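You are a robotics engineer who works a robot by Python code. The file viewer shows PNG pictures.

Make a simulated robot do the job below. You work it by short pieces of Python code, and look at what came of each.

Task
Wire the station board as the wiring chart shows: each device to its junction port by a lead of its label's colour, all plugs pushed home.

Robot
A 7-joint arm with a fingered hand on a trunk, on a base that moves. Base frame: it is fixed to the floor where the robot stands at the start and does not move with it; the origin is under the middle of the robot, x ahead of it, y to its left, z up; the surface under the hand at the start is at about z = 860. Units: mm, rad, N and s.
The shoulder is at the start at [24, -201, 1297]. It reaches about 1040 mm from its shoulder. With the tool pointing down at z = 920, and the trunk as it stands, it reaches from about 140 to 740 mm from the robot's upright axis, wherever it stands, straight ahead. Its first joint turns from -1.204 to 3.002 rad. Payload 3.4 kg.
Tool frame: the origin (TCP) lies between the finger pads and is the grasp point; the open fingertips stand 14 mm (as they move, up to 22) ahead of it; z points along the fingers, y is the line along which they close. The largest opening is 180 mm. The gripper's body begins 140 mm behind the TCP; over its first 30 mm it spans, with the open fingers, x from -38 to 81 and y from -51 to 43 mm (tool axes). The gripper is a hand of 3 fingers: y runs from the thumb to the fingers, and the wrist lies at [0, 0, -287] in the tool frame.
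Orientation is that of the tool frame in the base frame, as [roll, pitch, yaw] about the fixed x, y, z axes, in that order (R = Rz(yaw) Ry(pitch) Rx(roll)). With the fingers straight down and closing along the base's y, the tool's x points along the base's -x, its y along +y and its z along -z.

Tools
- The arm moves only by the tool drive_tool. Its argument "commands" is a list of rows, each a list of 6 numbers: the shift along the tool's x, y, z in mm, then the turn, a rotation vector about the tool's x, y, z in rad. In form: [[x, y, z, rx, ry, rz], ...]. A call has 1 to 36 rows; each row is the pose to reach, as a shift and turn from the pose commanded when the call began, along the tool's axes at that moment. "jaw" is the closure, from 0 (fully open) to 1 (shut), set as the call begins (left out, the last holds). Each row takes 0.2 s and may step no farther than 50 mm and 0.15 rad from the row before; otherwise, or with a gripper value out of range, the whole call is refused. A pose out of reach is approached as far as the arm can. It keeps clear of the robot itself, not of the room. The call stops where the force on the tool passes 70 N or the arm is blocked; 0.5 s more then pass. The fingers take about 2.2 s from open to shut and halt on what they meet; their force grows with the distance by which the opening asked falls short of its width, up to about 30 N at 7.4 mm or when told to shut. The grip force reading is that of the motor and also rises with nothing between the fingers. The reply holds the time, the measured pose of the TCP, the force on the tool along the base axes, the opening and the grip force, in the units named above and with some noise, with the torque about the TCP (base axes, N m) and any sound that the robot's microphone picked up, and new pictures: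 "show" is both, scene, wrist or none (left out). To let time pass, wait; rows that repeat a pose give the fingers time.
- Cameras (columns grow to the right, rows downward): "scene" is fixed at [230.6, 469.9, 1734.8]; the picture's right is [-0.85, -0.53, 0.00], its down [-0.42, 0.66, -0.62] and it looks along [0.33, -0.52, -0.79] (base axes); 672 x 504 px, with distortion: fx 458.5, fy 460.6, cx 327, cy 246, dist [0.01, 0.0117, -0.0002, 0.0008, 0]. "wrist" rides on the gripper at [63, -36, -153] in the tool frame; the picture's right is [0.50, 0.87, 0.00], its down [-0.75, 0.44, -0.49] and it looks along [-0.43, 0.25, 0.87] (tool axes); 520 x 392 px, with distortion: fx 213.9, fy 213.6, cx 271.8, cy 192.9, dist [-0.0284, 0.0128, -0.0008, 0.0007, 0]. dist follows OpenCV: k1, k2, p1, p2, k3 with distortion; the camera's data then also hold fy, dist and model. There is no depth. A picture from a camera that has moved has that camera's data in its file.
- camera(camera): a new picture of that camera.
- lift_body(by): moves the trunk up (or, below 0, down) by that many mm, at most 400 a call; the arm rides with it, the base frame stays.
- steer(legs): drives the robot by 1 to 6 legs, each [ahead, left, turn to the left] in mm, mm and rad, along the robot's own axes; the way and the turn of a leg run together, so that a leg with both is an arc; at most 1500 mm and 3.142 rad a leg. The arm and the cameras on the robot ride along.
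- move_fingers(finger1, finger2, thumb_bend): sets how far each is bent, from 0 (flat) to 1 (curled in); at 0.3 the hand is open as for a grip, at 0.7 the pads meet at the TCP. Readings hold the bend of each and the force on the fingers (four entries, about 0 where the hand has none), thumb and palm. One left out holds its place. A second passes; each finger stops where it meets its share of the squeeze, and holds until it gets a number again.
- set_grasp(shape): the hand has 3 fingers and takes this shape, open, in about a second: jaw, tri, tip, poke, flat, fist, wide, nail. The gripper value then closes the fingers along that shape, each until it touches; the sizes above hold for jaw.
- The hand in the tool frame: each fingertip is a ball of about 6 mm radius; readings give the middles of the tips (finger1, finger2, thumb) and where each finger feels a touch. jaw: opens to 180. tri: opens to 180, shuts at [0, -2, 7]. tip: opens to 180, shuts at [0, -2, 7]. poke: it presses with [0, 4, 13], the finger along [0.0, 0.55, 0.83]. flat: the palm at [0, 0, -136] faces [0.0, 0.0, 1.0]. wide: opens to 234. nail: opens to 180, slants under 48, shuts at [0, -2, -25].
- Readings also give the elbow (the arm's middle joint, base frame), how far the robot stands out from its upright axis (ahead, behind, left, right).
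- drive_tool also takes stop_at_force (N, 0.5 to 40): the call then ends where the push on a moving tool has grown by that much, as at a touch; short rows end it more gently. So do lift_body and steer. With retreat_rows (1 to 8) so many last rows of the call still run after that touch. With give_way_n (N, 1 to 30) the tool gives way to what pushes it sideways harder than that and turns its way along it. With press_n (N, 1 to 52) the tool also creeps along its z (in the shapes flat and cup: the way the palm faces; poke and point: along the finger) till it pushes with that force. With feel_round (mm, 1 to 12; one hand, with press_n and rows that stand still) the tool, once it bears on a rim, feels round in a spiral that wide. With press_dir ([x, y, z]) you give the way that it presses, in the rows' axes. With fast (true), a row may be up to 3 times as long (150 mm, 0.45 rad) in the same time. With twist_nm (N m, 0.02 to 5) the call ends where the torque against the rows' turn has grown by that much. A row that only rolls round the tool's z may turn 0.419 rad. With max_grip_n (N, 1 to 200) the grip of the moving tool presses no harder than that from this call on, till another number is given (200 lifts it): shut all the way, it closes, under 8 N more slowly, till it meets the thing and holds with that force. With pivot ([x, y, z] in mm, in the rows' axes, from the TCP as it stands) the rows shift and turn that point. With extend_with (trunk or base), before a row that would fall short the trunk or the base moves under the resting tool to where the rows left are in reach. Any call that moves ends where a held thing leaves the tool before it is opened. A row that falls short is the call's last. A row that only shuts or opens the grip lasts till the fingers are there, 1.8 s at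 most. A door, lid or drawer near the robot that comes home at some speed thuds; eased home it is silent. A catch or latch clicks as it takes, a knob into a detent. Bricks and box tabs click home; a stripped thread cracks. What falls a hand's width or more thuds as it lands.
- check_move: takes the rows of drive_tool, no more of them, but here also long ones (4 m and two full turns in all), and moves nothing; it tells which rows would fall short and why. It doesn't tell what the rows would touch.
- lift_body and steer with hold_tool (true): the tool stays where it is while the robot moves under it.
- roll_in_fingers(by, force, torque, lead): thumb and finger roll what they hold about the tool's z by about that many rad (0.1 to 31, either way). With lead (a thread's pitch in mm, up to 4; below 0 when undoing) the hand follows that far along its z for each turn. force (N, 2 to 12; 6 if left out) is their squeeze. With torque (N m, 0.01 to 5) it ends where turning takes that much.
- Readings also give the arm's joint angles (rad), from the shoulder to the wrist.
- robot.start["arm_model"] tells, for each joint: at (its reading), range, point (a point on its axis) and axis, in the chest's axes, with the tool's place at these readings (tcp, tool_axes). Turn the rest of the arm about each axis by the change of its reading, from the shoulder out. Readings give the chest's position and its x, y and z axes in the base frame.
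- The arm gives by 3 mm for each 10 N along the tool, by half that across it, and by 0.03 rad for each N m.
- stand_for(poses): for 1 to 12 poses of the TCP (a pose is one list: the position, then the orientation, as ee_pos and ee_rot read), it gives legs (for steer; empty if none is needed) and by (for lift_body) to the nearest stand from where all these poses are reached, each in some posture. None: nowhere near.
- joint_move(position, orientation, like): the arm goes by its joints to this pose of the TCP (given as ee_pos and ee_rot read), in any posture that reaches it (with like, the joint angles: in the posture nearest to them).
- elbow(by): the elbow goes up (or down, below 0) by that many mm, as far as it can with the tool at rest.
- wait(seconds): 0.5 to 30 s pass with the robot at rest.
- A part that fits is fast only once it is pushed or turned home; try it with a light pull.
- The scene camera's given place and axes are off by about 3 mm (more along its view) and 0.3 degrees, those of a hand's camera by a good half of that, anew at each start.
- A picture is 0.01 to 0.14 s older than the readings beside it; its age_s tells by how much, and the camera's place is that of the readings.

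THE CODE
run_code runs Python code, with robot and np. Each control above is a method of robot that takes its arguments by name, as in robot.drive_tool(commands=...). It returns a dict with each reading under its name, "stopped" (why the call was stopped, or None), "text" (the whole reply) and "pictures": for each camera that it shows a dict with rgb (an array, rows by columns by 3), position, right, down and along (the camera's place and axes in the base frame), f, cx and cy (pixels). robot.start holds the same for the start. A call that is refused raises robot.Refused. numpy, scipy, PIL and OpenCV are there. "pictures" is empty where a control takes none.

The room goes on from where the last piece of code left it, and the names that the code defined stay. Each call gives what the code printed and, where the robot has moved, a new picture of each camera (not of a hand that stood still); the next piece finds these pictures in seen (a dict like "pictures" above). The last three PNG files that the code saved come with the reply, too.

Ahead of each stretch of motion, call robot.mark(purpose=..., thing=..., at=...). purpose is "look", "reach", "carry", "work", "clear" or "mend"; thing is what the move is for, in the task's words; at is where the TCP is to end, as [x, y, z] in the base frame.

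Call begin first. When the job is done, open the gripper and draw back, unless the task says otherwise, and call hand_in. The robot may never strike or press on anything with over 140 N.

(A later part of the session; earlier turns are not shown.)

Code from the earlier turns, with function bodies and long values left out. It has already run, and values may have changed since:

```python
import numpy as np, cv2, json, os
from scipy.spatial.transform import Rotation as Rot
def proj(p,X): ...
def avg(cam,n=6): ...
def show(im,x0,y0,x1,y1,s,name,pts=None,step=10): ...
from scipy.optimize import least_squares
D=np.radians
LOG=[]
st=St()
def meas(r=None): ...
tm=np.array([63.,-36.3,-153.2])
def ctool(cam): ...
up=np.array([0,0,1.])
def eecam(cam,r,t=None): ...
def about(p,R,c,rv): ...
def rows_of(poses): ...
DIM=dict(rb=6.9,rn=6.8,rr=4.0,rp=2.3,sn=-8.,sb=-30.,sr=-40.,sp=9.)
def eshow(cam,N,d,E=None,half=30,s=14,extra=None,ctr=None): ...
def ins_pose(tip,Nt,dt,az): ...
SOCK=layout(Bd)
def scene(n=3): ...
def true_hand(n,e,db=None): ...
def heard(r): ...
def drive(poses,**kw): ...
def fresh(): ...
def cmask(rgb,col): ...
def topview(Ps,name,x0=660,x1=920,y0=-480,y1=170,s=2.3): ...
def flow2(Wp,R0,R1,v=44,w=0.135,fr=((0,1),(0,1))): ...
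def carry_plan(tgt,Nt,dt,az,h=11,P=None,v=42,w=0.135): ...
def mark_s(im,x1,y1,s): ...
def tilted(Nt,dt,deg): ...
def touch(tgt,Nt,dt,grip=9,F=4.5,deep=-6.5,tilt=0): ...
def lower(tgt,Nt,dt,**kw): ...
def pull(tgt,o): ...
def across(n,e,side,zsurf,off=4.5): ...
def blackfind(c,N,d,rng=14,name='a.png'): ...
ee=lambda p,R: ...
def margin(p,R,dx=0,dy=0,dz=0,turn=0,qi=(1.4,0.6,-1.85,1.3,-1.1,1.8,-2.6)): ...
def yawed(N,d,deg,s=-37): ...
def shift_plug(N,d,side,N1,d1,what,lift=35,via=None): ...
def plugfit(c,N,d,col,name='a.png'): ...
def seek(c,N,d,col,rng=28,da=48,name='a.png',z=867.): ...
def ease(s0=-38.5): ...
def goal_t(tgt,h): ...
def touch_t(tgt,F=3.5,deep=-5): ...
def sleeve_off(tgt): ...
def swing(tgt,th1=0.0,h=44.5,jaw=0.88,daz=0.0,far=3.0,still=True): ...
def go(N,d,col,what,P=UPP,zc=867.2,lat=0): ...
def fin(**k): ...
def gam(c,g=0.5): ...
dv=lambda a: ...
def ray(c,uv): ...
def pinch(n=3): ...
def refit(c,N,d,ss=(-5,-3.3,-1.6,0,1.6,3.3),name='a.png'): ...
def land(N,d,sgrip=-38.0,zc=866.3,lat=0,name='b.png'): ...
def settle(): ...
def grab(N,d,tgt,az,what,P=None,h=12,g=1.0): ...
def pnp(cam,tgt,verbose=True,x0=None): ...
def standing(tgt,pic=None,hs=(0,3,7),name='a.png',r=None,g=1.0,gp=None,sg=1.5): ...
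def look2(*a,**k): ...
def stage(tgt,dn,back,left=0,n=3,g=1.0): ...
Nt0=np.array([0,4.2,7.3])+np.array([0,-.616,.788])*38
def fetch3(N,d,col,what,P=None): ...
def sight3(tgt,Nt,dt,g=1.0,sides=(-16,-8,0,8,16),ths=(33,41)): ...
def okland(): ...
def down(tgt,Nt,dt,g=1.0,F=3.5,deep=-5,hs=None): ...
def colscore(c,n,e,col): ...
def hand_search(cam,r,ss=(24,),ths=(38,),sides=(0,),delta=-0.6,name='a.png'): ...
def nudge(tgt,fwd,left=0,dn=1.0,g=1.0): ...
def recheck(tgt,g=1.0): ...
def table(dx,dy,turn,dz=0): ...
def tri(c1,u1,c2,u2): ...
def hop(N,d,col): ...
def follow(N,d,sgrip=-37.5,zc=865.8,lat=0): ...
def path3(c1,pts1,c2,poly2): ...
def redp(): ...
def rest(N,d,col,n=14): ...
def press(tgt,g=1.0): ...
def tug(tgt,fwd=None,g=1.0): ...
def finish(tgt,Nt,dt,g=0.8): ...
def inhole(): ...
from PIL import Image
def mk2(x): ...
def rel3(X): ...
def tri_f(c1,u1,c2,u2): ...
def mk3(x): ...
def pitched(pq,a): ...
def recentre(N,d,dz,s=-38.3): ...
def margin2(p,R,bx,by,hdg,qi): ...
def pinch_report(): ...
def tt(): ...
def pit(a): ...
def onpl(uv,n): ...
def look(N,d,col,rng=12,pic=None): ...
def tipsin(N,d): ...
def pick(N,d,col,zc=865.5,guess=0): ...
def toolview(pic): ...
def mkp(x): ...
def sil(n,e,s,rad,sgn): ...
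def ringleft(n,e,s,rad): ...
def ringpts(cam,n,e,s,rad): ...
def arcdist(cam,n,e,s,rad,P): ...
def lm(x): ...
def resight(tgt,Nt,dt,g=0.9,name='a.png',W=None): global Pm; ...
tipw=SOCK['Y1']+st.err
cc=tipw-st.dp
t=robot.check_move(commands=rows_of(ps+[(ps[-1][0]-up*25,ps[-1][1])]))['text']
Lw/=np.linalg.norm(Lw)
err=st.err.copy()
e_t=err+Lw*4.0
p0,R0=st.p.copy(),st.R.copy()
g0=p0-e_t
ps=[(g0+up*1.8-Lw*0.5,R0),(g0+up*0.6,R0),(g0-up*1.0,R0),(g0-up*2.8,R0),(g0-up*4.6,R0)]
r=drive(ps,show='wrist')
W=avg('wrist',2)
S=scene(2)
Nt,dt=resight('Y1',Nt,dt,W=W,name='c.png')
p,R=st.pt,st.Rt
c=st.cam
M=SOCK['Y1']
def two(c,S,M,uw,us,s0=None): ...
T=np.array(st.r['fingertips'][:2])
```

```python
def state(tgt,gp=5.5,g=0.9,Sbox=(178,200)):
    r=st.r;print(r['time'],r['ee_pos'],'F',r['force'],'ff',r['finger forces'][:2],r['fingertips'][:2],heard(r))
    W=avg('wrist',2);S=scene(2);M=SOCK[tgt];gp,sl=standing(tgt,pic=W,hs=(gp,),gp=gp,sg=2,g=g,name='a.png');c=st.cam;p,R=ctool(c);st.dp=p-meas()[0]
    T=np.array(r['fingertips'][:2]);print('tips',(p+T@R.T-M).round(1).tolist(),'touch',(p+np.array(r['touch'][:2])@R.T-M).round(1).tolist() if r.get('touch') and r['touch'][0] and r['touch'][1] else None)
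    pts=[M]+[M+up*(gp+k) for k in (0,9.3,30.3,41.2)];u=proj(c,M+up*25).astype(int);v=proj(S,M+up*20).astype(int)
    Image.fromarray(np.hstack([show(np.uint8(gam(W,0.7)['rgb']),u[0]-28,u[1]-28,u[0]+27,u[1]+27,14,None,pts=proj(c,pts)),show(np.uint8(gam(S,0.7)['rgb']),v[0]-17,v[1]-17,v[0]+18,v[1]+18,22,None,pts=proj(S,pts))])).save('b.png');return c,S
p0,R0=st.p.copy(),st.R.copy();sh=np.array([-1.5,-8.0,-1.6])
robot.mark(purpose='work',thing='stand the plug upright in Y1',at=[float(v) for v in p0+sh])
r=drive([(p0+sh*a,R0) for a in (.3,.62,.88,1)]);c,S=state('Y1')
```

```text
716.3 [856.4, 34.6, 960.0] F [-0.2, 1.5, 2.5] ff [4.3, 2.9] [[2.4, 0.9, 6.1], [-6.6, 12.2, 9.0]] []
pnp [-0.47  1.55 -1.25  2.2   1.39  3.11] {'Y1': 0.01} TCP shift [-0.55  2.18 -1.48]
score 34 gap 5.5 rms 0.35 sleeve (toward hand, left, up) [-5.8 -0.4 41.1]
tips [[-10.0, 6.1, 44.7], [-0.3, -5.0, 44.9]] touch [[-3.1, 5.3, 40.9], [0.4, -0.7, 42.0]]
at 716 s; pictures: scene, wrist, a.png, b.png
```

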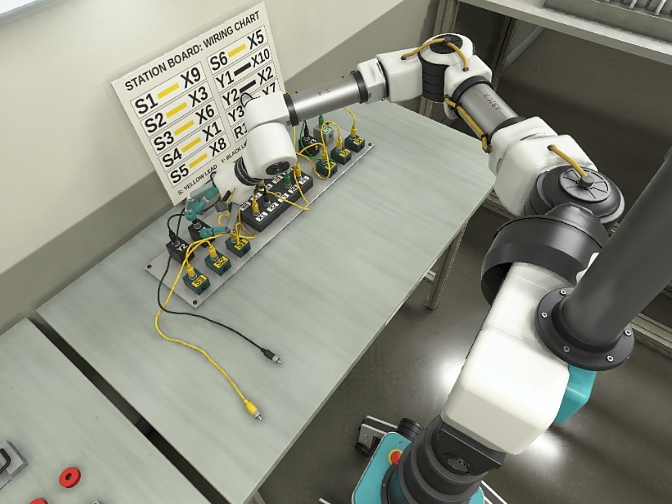

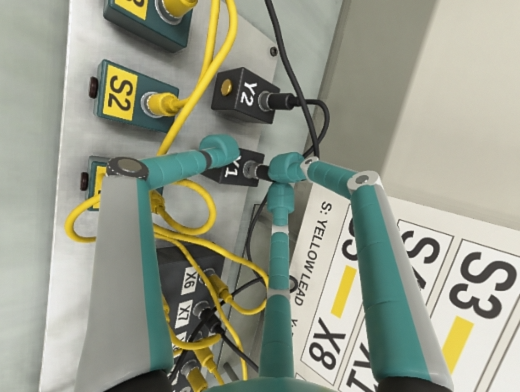

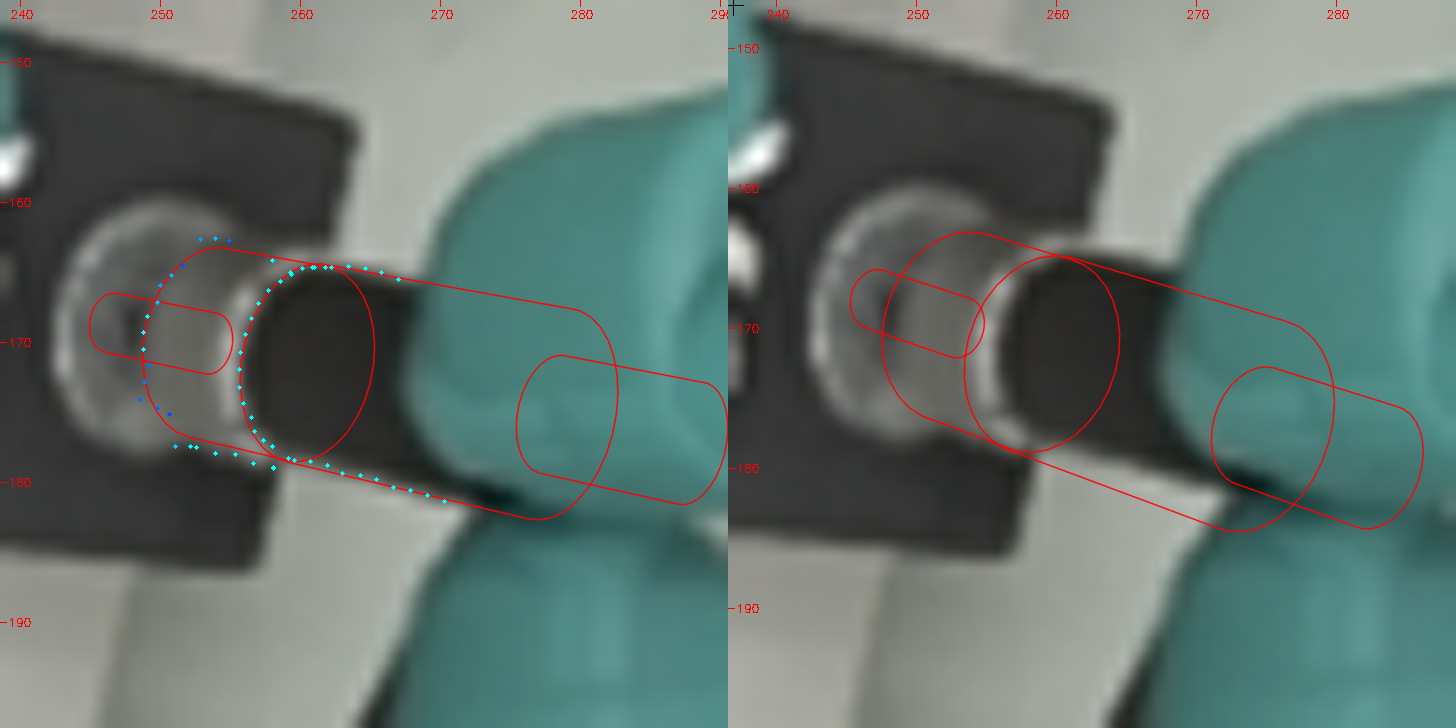

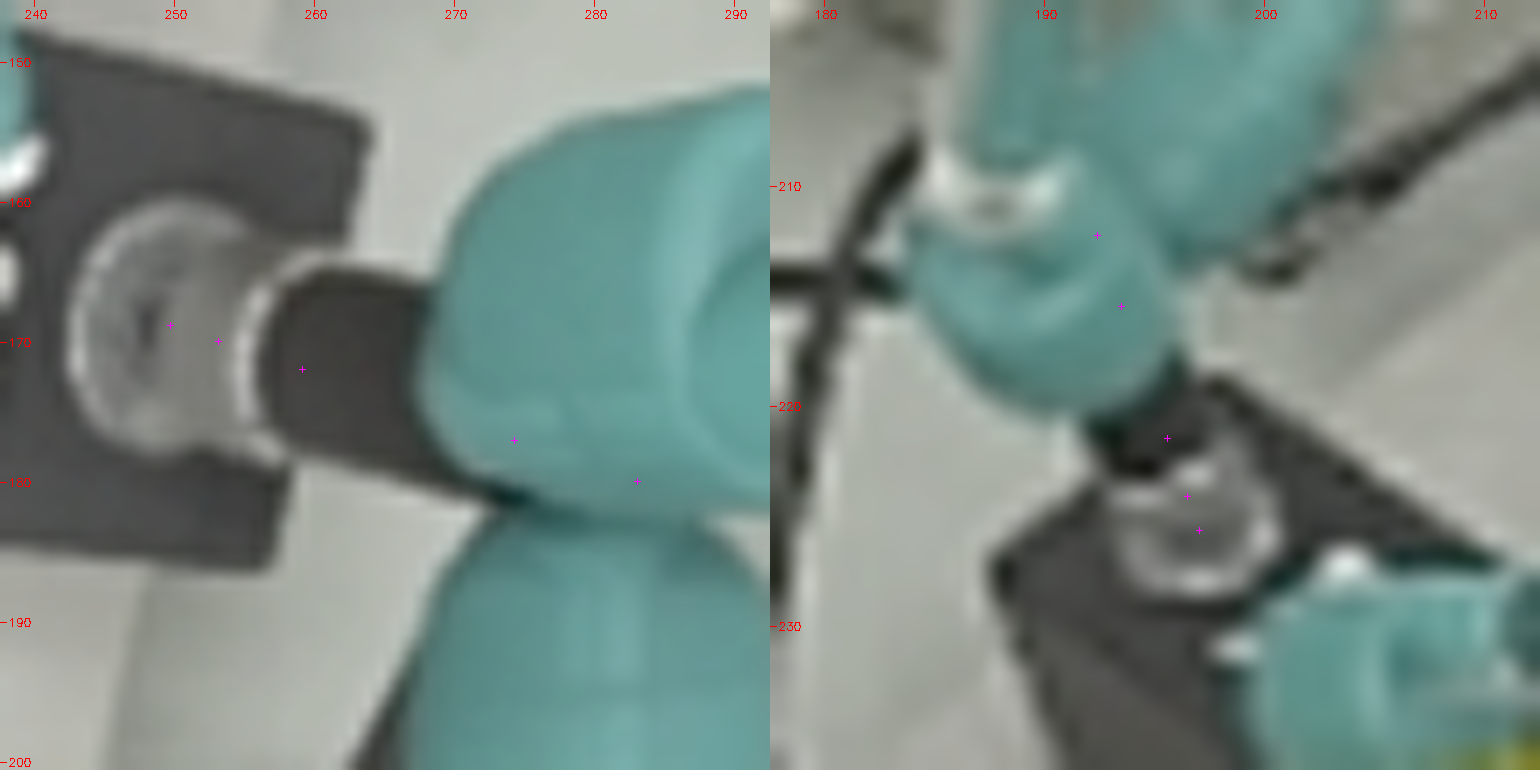

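```python
M=SOCK['Y1'];p,R=meas();c=st.cam;pc,Rc_=ctool(c)
Lw=M+up*42-c['position'];Lw/=np.linalg.norm(Lw);bias_=st.dp+Lw*4.3
for nm,x in (('f1 open',(11.5,6.5,7.3)),('f2 open',(-11.5,6.5,7.3)),('PC',(0,3.9,7.9))):print(nm,(p+R@np.array(x)+bias_-M).round(1))
PCs=np.array([0,3.9,7.9]);az2=D(3)
dts=np.array([0,-np.sin(D(36)),np.cos(D(36))]);_,R2=ins_pose(M,Nt0,dts,az2)
L2=R2@(PCs-tm);L2/=np.linalg.norm(L2)
tgtP=M+np.array([5.0,3.2,42.8]);p2=tgtP-st.dp-L2*3.3-R2@PCs
c0=p+R@PCs;c2=p2+R2@PCs;print((c2-c0).round(1),np.degrees(Rot.from_matrix(R.T@R2).magnitude()))
rv=Rot.from_matrix(R.T@R2).as_rotvec();ps=[]
for a,b in ((.45,.15),(.85,.45),(1,.75),(1,.95),(1,1)):
    Rk=R@Rot.from_rotvec(rv*b).as_matrix();ck=c0+(c2-c0)*a+up*1.0*(a<1);ps.append((ck-Rk@PCs,Rk))
    print([(ps[-1][0]+Rk@np.array(x)+bias_-M).round(1).tolist() for x in ((11.5,6.5,7.3),(-11.5,6.5,7.3))],[(ps[-1][0]+Rk@np.array(x)).round(0).tolist() for x in ((0,-36,7.6),(0,-48,-22),(0,-72,-72))])
st.p,st.R=p,R
print(robot.check_move(commands=rows_of(ps+[(p2-up*25,R2)]))['text'])
```

```text
f1 open [-0.9 12.1 47.7]
f2 open [-3.2 -8.7 38.1]
PC [-3.7  2.7 41.1]
[9.5 1.1 0.8] 24.919821328306696
[[3.3, 13.0, 48.5], [1.1, -8.4, 40.2]] [[837.0, 48.0, 936.0], [810.0, 44.0, 951.0], [760.0, 40.0, 976.0]]
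[[7.0, 14.2, 47.4], [5.1, -8.1, 42.0]] [[841.0, 45.0, 935.0], [813.0, 43.0, 951.0], [764.0, 41.0, 977.0]]
[[8.3, 14.9, 45.1], [6.8, -7.9, 42.6]] [[842.0, 41.0, 934.0], [814.0, 41.0, 951.0], [766.0, 42.0, 977.0]]
[[8.2, 15.1, 44.1], [6.9, -7.8, 43.6]] [[842.0, 39.0, 934.0], [814.0, 40.0, 951.0], [766.0, 42.0, 977.0]]
[[8.1, 15.2, 43.9], [6.9, -7.8, 43.9]] [[841.0, 38.0, 934.0], [814.0, 40.0, 951.0], [766.0, 42.0, 977.0]]
every row is in reach
fingertips at the last pose, as now bent (base frame): [[869.0, 40.0, 930.0], [880.0, 29.0, 934.0], [840.0, 38.0, 906.0]]
at 716 s; pictures: scene, wrist
```

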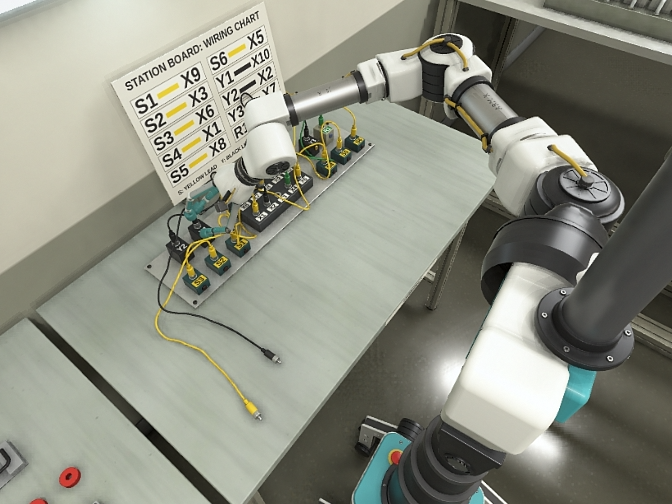

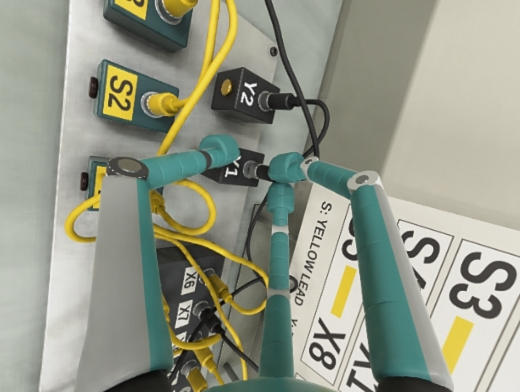

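```python
robot.mark(purpose='mend',thing='pinch the sleeve of the plug in Y1 anew',at=[float(v) for v in p2])
fin(finger1=0.662,finger2=0.662);c,S=state('Y1')
```

```text
717.2 [0.68, 0.66, 0.57] [0.2, 0.0] [[11.0, 5.6, 6.4], [-8.2, 13.5, 8.9]] None z [960.1 954.5] Fz 0.69
717.2 [856.0, 35.0, 957.2] F [0.7, 0.3, 0.1] ff [0.2, 0.0] [[11.0, 5.6, 6.4], [-8.2, 13.5, 8.9]] []
pnp [ 0.54  0.97 -0.47  1.44 -1.08  2.97] {'Y1': 0.01} TCP shift [ 0.75  1.49 -0.38]
score 9 gap 5.2 rms 0.40 sleeve (toward hand, left, up) [ 1.5 -1.4 41.1]
tips [[-4.4, 12.1, 48.9], [1.3, -7.2, 43.3]] touch None
at 718 s; pictures: scene, wrist, a.png, b.png
```

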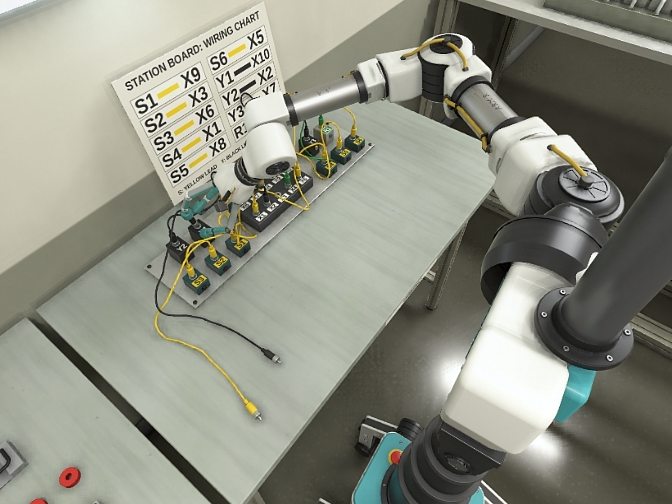

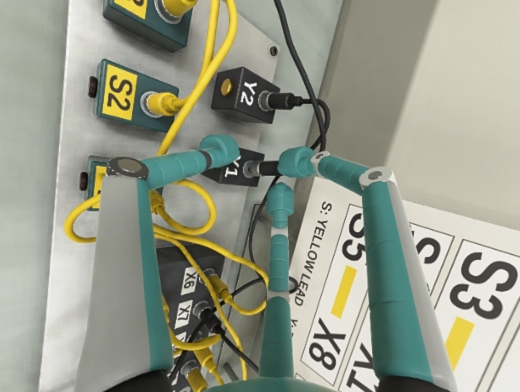

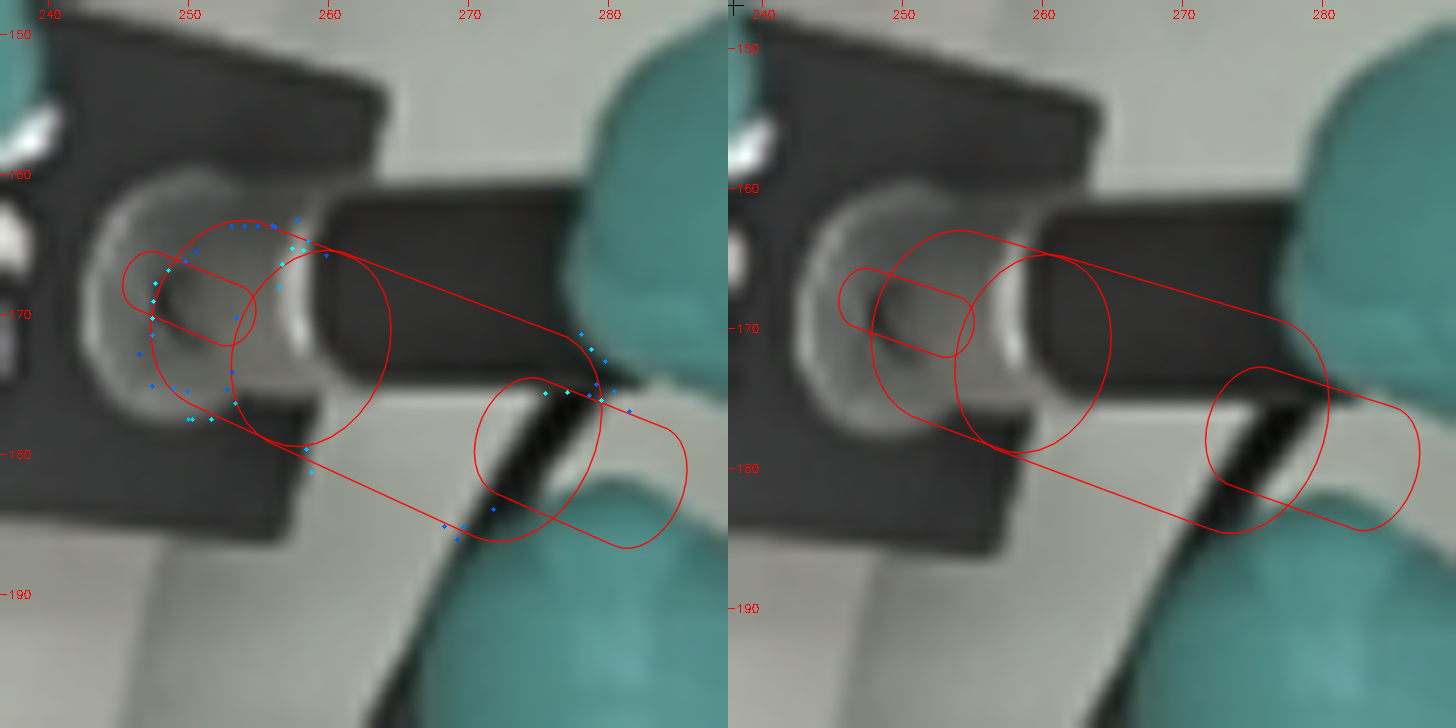

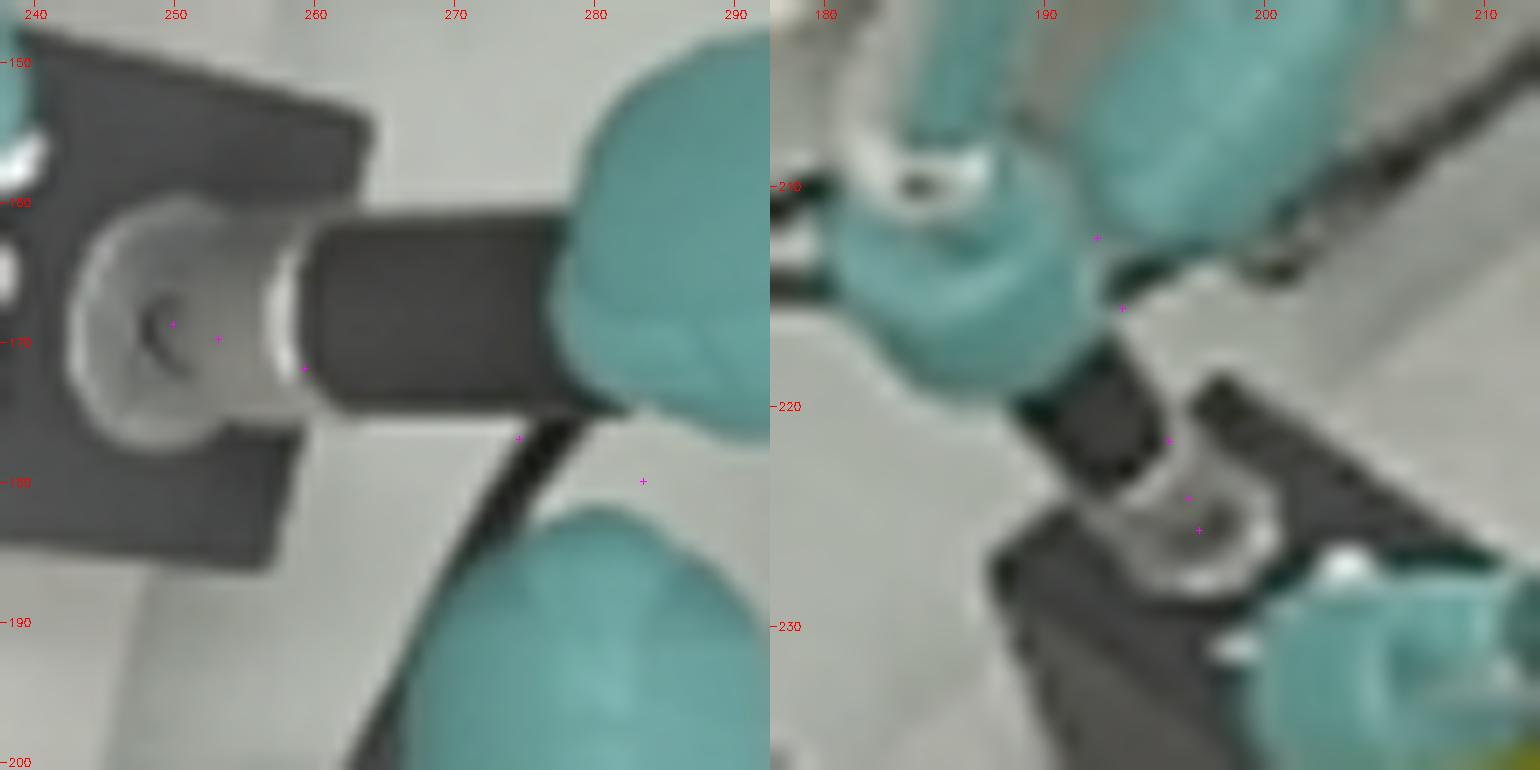

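```python
M=SOCK['Y1'];c=st.cam;du=proj(S,M)-np.array([196.85,225.6])
print(two(c,S,M,[263.6,168.2],[192.8,221.3],[196.85,225.6]))
def mk4(x):
    e=np.array([-x[3]/30,-x[4]/30,-1.]);e/=np.linalg.norm(e);return M+[x[0],x[1],0]-e*x[2],e
def silw(cam,n,e,s,rad,sgn,ax=1):
    C=n+e*s;v=C-cam['position'];w=np.cross(e,v);w/=np.linalg.norm(w);u1,u2=proj(cam,C+w*rad),proj(cam,C-w*rad);return (u1 if (u1[ax]-u2[ax])*sgn>0 else u2)
dl=lambda P,a,b:np.cross(b-a,np.array(P)-a)/np.linalg.norm(b-a)
def lm(x):
    n,e=mk4(x);rb=6.45;o=[]
    for cam,sgn,ax,P,off in ((c,1,1,([264,175.1],[274,175.3]),0),(c,-1,1,([264,161.0],[277,160.3]),0),(S,-1,0,([188.6,220.7],[191.3,223.6]),du),(S,1,0,([193.4,216.6],[195.3,219.5]),du)):
        a,b=silw(cam,n,e,DIM['sn'],rb,sgn,ax),silw(cam,n,e,DIM['sb'],rb,sgn,ax);o+=[dl(np.array(q)+off,a,b)/0.3 for q in P]
    return np.r_[o,arcdist(c,n,e,DIM['sn'],rb,[258.9,168.3])/0.4,arcdist(S,n,e,DIM['sn'],rb,np.array([194.4,223.1])+du)/0.4,x[:2]/1.0]
s=least_squares(lm,[0,0,6,6,6]);print(s.x.round(1),s.fun.round(1),np.sqrt(np.diag(np.linalg.inv(s.jac.T@s.jac))).round(1))
n,e=mk4(s.x);print('lean',np.degrees(np.arccos(-e[2])),'tip',(n+e*10-M).round(1),'sleeve',(n-e*36-M).round(1))
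Image.fromarray(np.hstack([eshow(gam(c,0.7),n,e,None,half=26,s=14),eshow(gam(S,0.7),n,e,None,half=13,s=28)])).save('a.png')
Wn=avg('wrist',2);show(np.uint8(gam(Wn,0.7)['rgb']),200,60,380,240,5,'b.png')
```

```text
(array([ 4. ,  3.7, 15.6]), array([0.5, 0.2, 0.5, 0.9]))
[0.1 0.3 9.4 2.5 6.7] [ 0.1  0.5 -0.2 -0.3 -1.1 -0.3  0.9 -0.2  0.1 -0.2  0.1  0.3] [1.  0.5 1.  1.6 0.5]
lean 13.391641323983444 tip [ 0.1  0.2 -0.5] sleeve [ 3.8 10.2 44.2]
at 718 s; pictures: a.png, b.png
```

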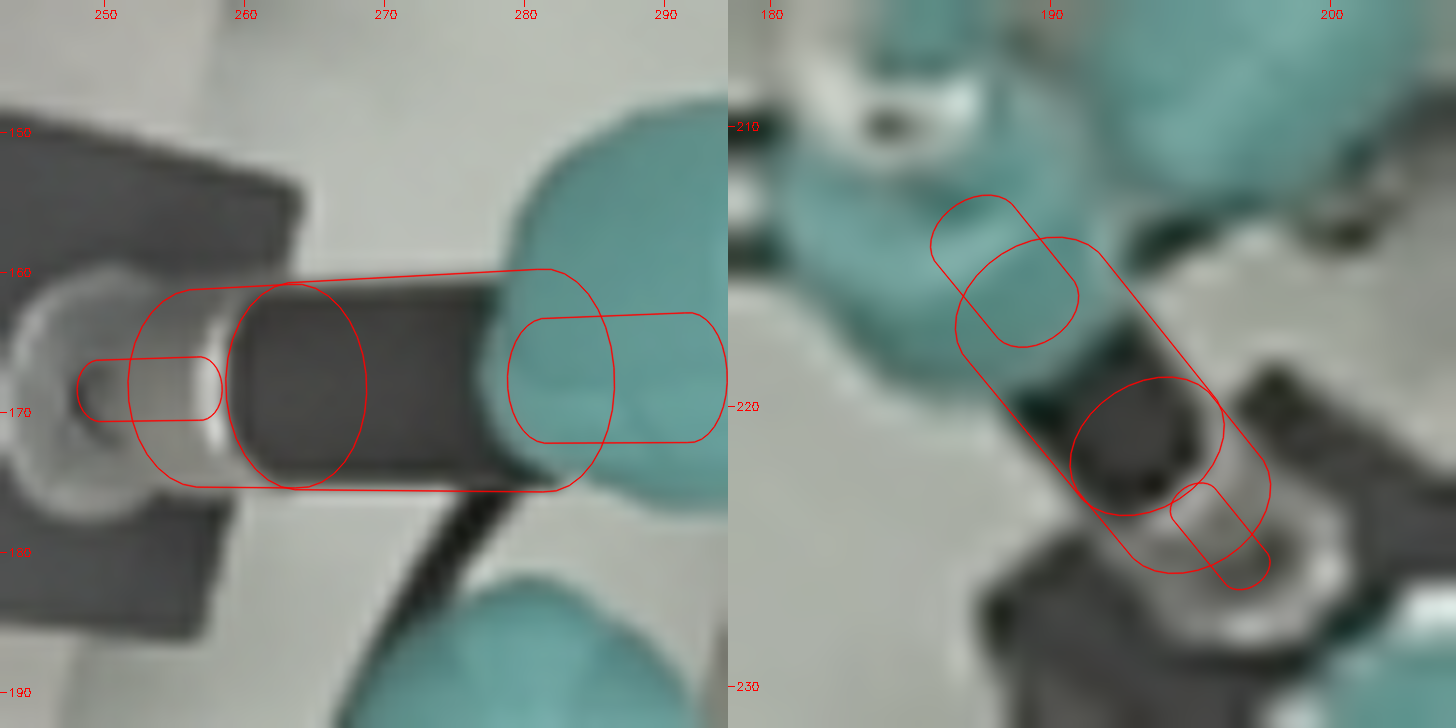

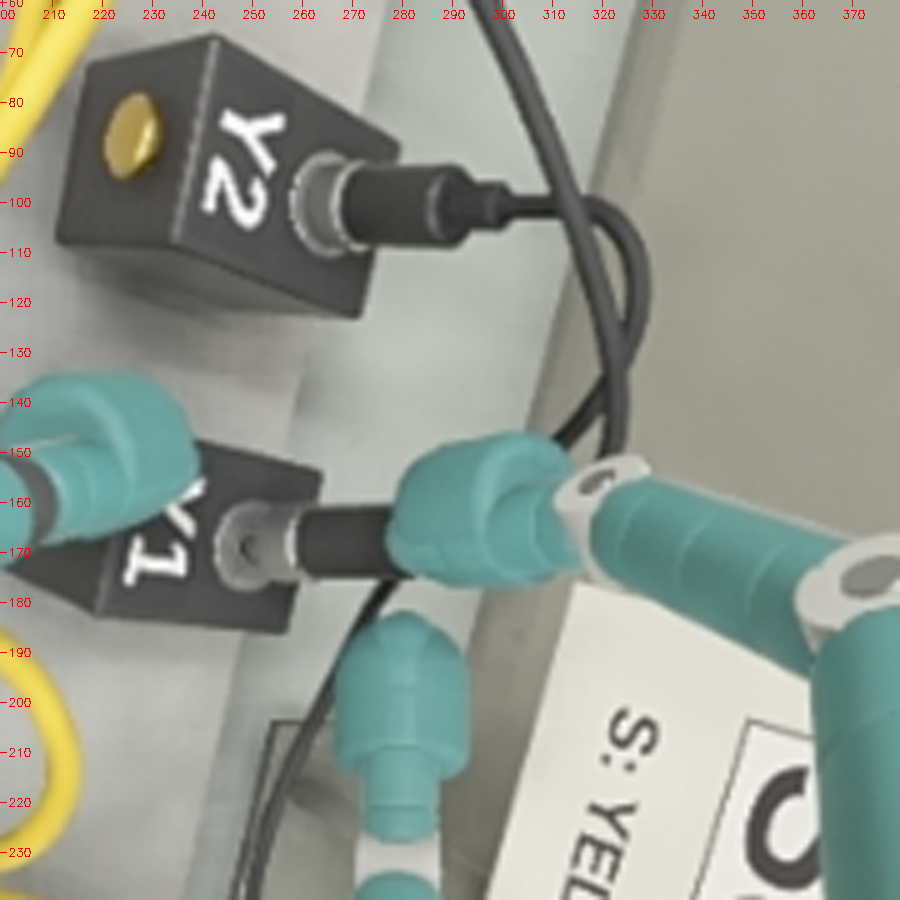

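```python
S=scene(4);Wn=avg('wrist',3)
a=show(np.uint8(gam(S,0.7)['rgb']),145,185,215,285,10,None);b=show(np.uint8(gam(Wn,0.7)['rgb']),230,0,370,200,5,None)
Image.fromarray(np.hstack([a,b])).save('a.png')
r_=robot.wait(seconds=0.5) if False else None
p,R=meas();print(R.round(2))
```

```text
[[ 0.1   0.77  0.63]
 [ 0.9  -0.34  0.27]
 [ 0.42  0.54 -0.73]]
at 718 s; pictures: a.png
```

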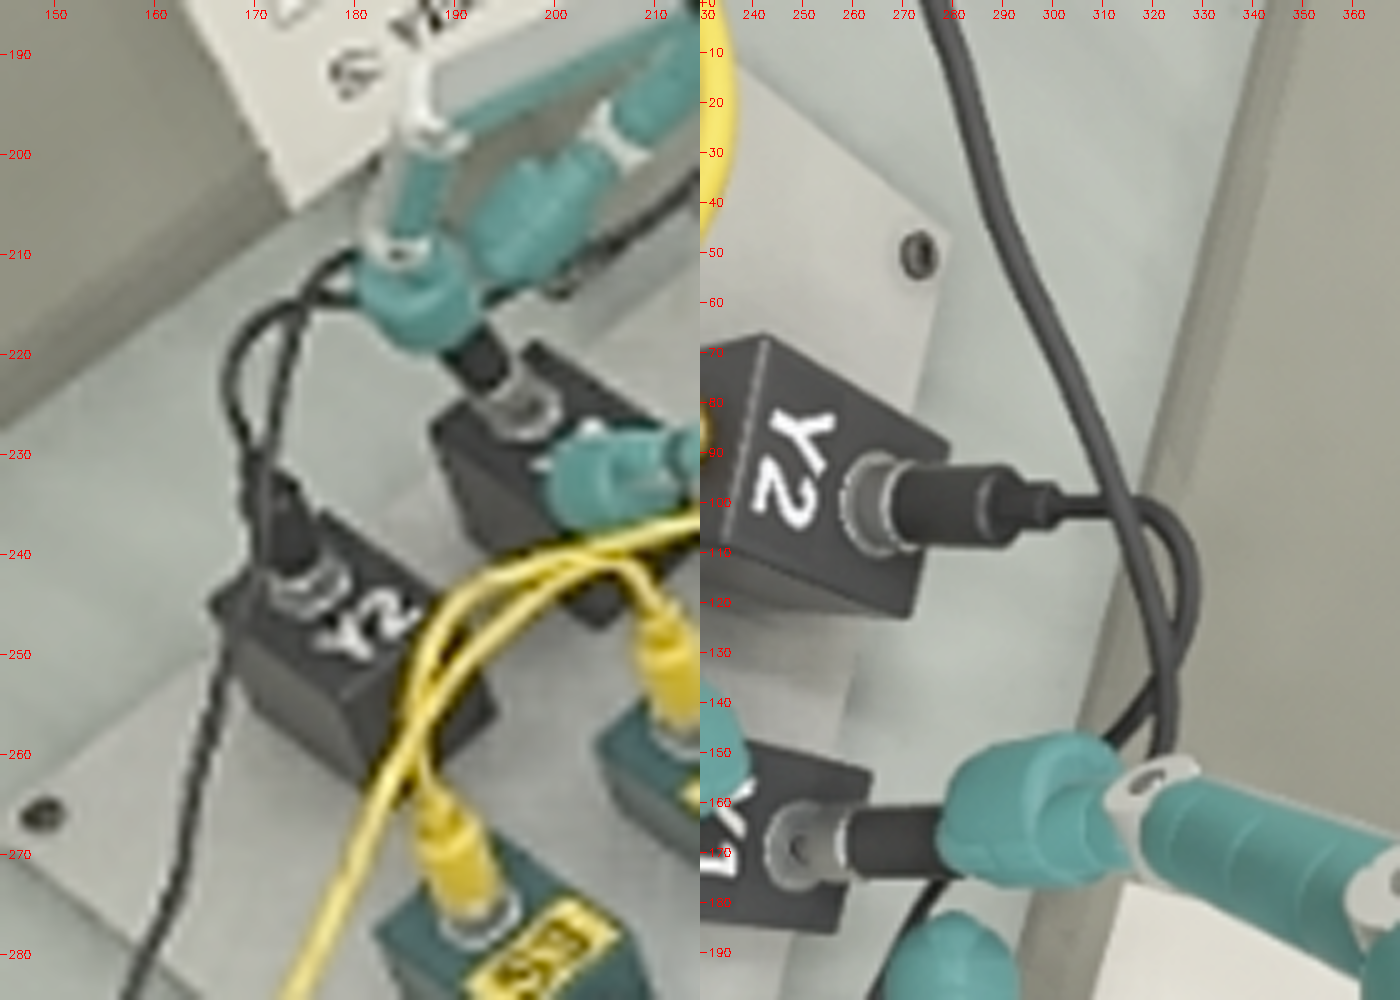

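```python
c=st.cam
print('lead');path3(c,[(321,150),(322.5,140),(320,122),(314,102),(305,77),(296,57),(286,33),(276,2)],S,[(182,209.3),(179,210.3),(175.5,213.5),(173.3,219),(171.7,230),(170.3,241),(167.5,249),(164.5,262),(162,274),(157.5,284),(156,296)])
print('Y2');path3(c,[(303,100.5),(315,100.5),(324,104),(327.5,116),(323,132),(314,146)],S,[(171,233),(169.3,229),(167.6,223),(169,218),(174,214.8),(180,214.6),(186,215.3)])
```

```text
lead
(321, 150) (array([883.,  63., 979.]), 0.1) [177. 212.]
(322.5, 140) (array([881.,  71., 980.]), 0.2) [175. 214.]
(320, 122) (array([876.,  83., 978.]), 0.2) [173. 219.]
(314, 102) (array([868.,  95., 975.]), 0.3) [172. 225.]
(305, 77) (array([858., 109., 971.]), 0.0) [172. 232.]
(296, 57) (array([852., 120., 966.]), 0.0) [171. 238.]
(286, 33) (array([848., 135., 956.]), 0.2) [169. 246.]
(276, 2) (array([842., 151., 949.]), 0.2) [166. 255.]
Y2
(303, 100.5) (array([879.,  99., 955.]), 0.2) [170. 230.]
(315, 100.5) (array([879.,  99., 967.]), 0.1) [168. 226.]
(324, 104) (array([880.,  97., 975.]), 0.2) [168. 223.]
(327.5, 116) (array([ 830.,   80., 1014.]), 0.0) [186. 215.]
(323, 132) (array([892.,  78., 971.]), 0.0) [170. 217.]
(314, 146) (array([902.,  66., 958.]), 0.0) [172. 215.]
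at 718 s; pictures: none, as the robot has not moved
```

```python
W0=Wn;S0=S;c_old=st.cam
p0,R0=meas();st.p,st.R=p0,R0
r=drive([(p0+np.array([-2.8,1.8,-0.5]),R0)]);print(r['time'],r['ee_pos'],r['finger forces'][:2],r['fingertips'][:2])
W=avg('wrist',3);S=scene(3);c,o,EE=pnp(eecam(W,st.r),'Y1',x0=st.x0);st.cam=c
Image.fromarray(np.hstack([eshow(gam(c,0.7),n,e,None,half=26,s=14),eshow(gam(S,0.7),n,e,None,half=13,s=28)])).save('a.png')
show(np.uint8(gam(S,0.7)['rgb']),145,185,215,255,10,'b.png')
```

```text
718.3 [853.2, 37.1, 958.6] [0.0, 0.1] [[11.2, 7.1, 7.5], [-12.2, 9.3, 9.1]]
pnp [ 0.03  0.99 -0.88  1.59  0.22  2.79] {'Y1': 0.01} TCP shift [ 0.08  1.51 -0.95]
at 718 s; pictures: scene, wrist, a.png, b.png
```

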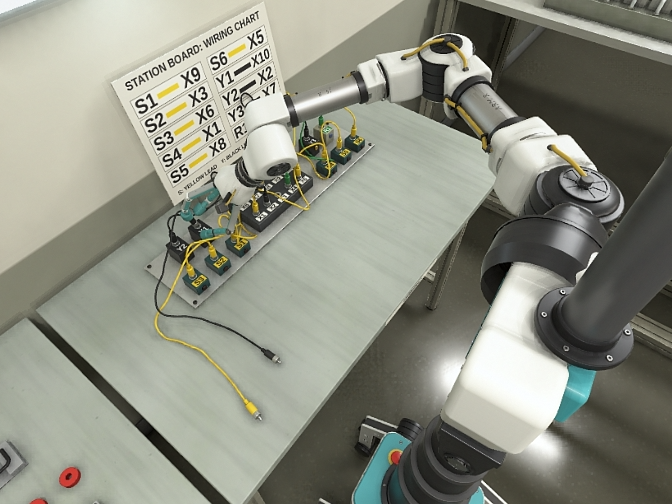

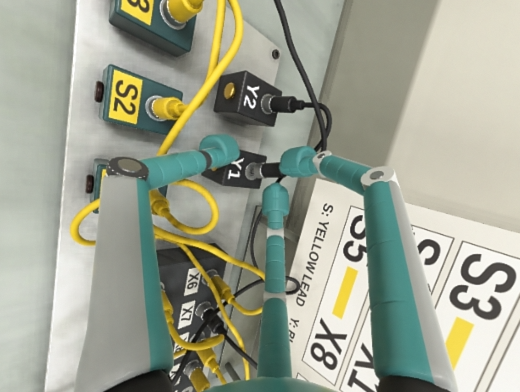

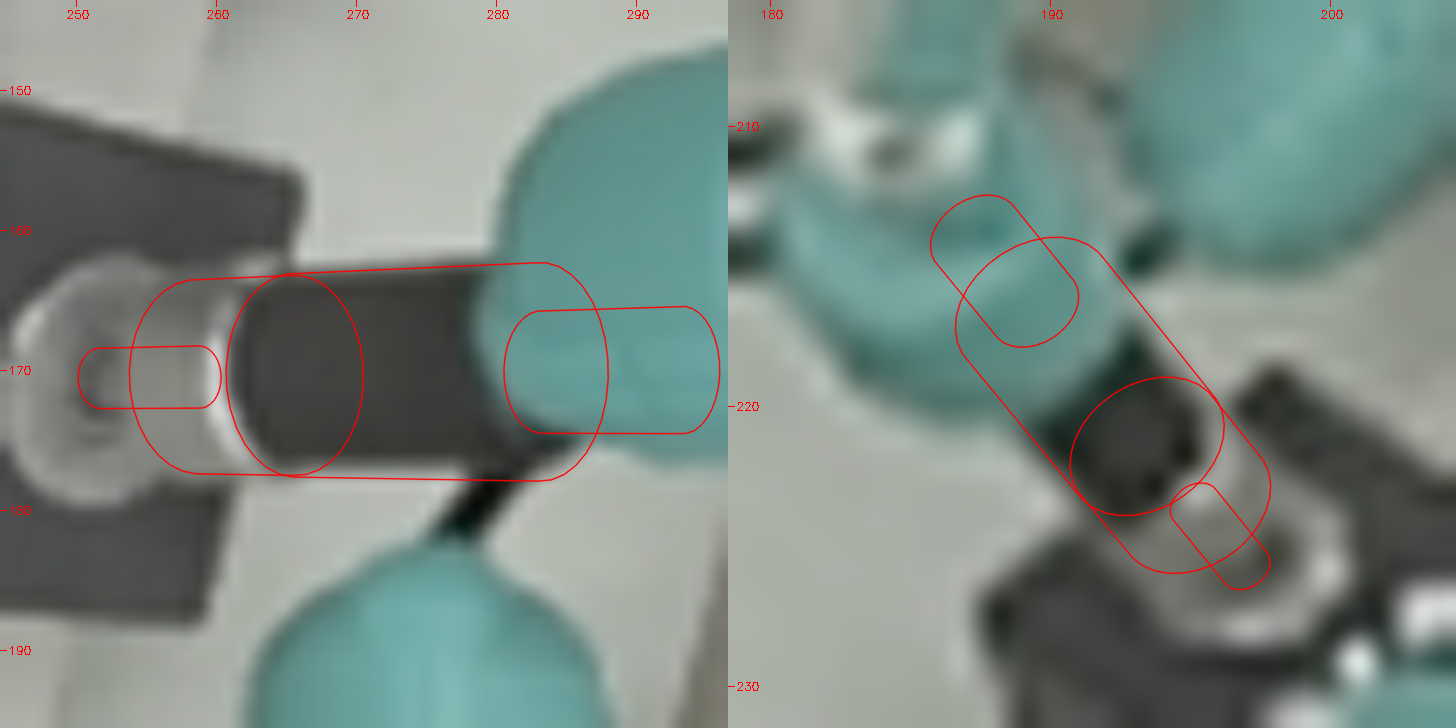

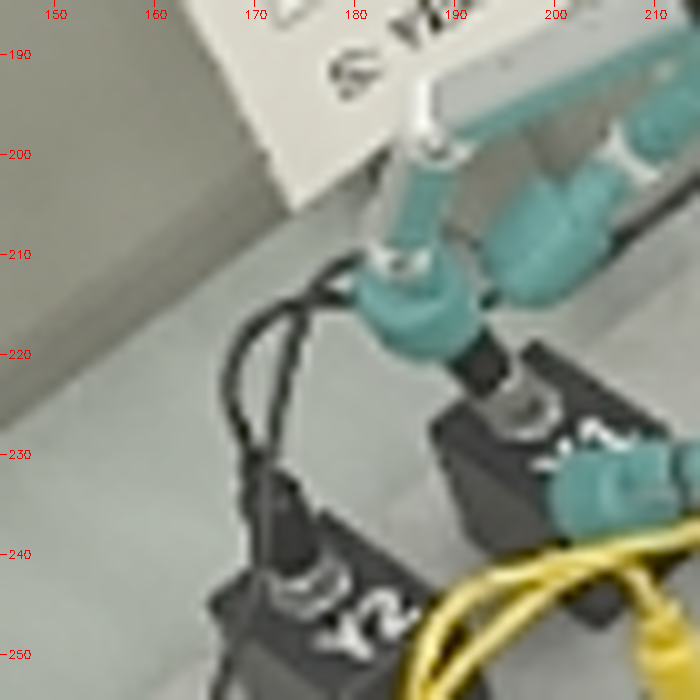

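```python
r=drive([(st.p+np.array([-3.0,4.5,0]),st.R)]);print(r['time'],r['ee_pos'],r['finger forces'][:2],r['fingertips'][:2])
W=avg('wrist',3);S=scene(3);c,o,EE=pnp(eecam(W,st.r),'Y1',x0=st.x0);st.cam=c;p,R=ctool(c);print((p+np.array(r['fingertips'])@R.T-M).round(1))
Image.fromarray(np.hstack([eshow(gam(c,0.7),n,e,None,half=26,s=14),eshow(gam(S,0.7),n,e,None,half=13,s=28)])).save('a.png')
show(np.uint8(gam(S,0.7)['rgb']),145,185,215,255,10,'b.png')
```

```text
719.0 [850.1, 41.4, 957.5] [0.0, 0.0] [[13.5, 7.0, 7.4], [-12.9, 7.9, 7.5]]
pnp [ 0.26  1.14 -0.7   1.63 -0.37  2.93] {'Y1': 0.01} TCP shift [ 0.38  1.68 -0.7 ]
[[ -8.8  20.8  50. ]
 [-10.6  -3.3  39.3]
 [-43.5  22.7  20.7]]
at 719 s; pictures: scene, wrist, a.png, b.png
```

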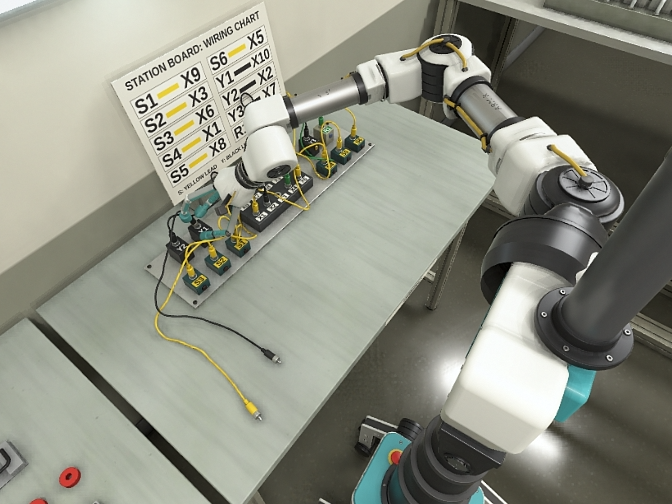

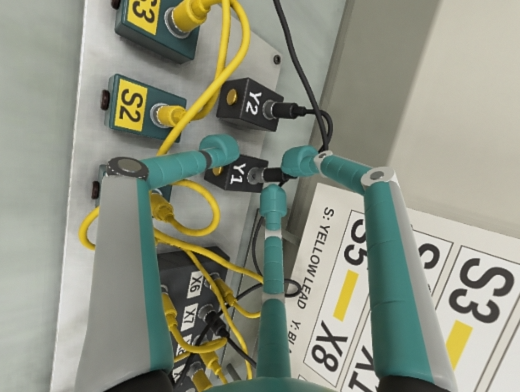

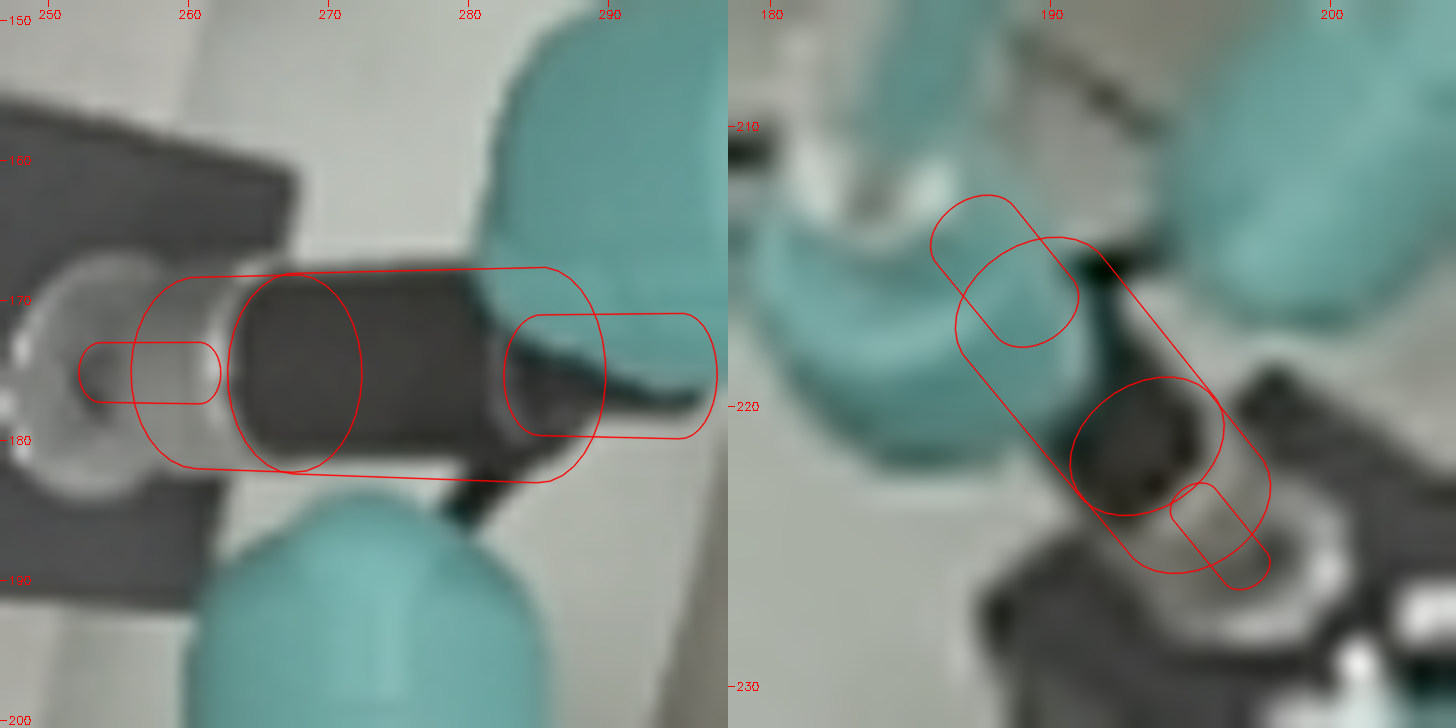

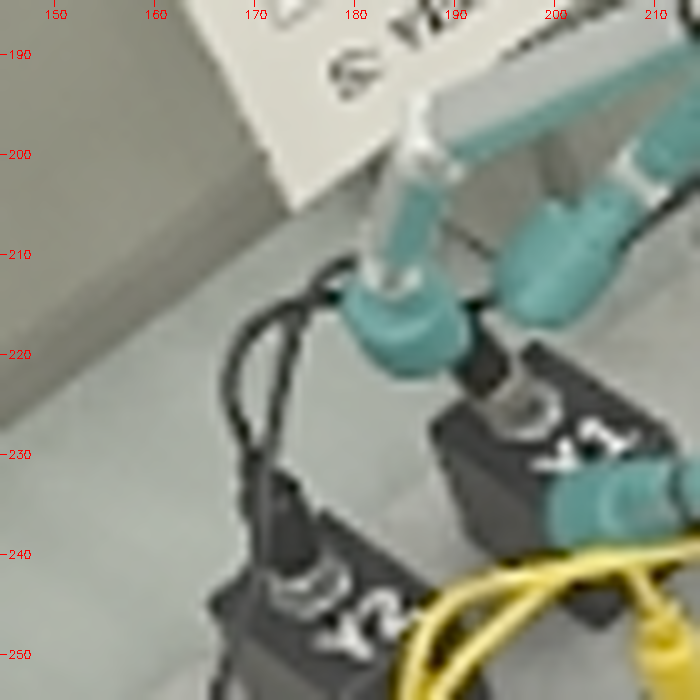

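```python
Image.fromarray(np.hstack([show(np.uint8(gam(W,0.6)['rgb']),243,148,303,203,14,None),show(np.uint8(gam(S,0.7)['rgb']),178,200,213,235,22,None)])).save('b.png')
du=proj(S,M)-np.array([196.85,225.6])
def lm(x):
    n,e=mk4(x);rb=6.45;o=[]
    for cam,sgn,ax,P,off in ((c,1,1,([268,181.4],[277,181.5]),0),(c,-1,1,([268,167.8],[279,167.3]),0),(S,-1,0,([191.3,223.6],),du),(S,1,0,([193.0,216.6],[195.3,219.7]),du)):
        a,b=silw(cam,n,e,DIM['sn'],rb,sgn,ax),silw(cam,n,e,DIM['sb'],rb,sgn,ax);o+=[dl(np.array(q)+off,a,b)/0.3 for q in P]
    return np.r_[o,arcdist(c,n,e,DIM['sn'],rb,[262.9,174.6])/0.4,arcdist(c,n,e,DIM['sb'],rb-0.7,[282.4,176])/0.4,arcdist(S,n,e,DIM['sn'],rb,np.array([194.4,223.2])+du)/0.4,x[:2]/1.0]
s=least_squares(lm,[0,0,6,6,6]);print(s.x.round(1),s.fun.round(1),np.sqrt(np.diag(np.linalg.inv(s.jac.T@s.jac))).round(1))
n,e=mk4(s.x);print('lean',np.degrees(np.arccos(-e[2])),'tip',(n+e*10-M).round(1),'sleeve',(n-e*36-M).round(1))
Image.fromarray(np.hstack([eshow(gam(c,0.7),n,e,None,half=26,s=14),eshow(gam(S,0.7),n,e,None,half=13,s=28)])).save('a.png')
```

```text
[-0.9  0.3  9.7  3.8  7.4] [-0.2  0.1 -0.3 -0.1  0.2  1.1  0.   0.8 -0.7 -0.1 -0.9  0.3] [0.8 0.5 1.2 1.2 0.6]
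lean 15.507921078434832 tip [-0.9  0.3 -0.3] sleeve [ 4.7 11.2 44. ]
at 719 s; pictures: b.png, a.png
```

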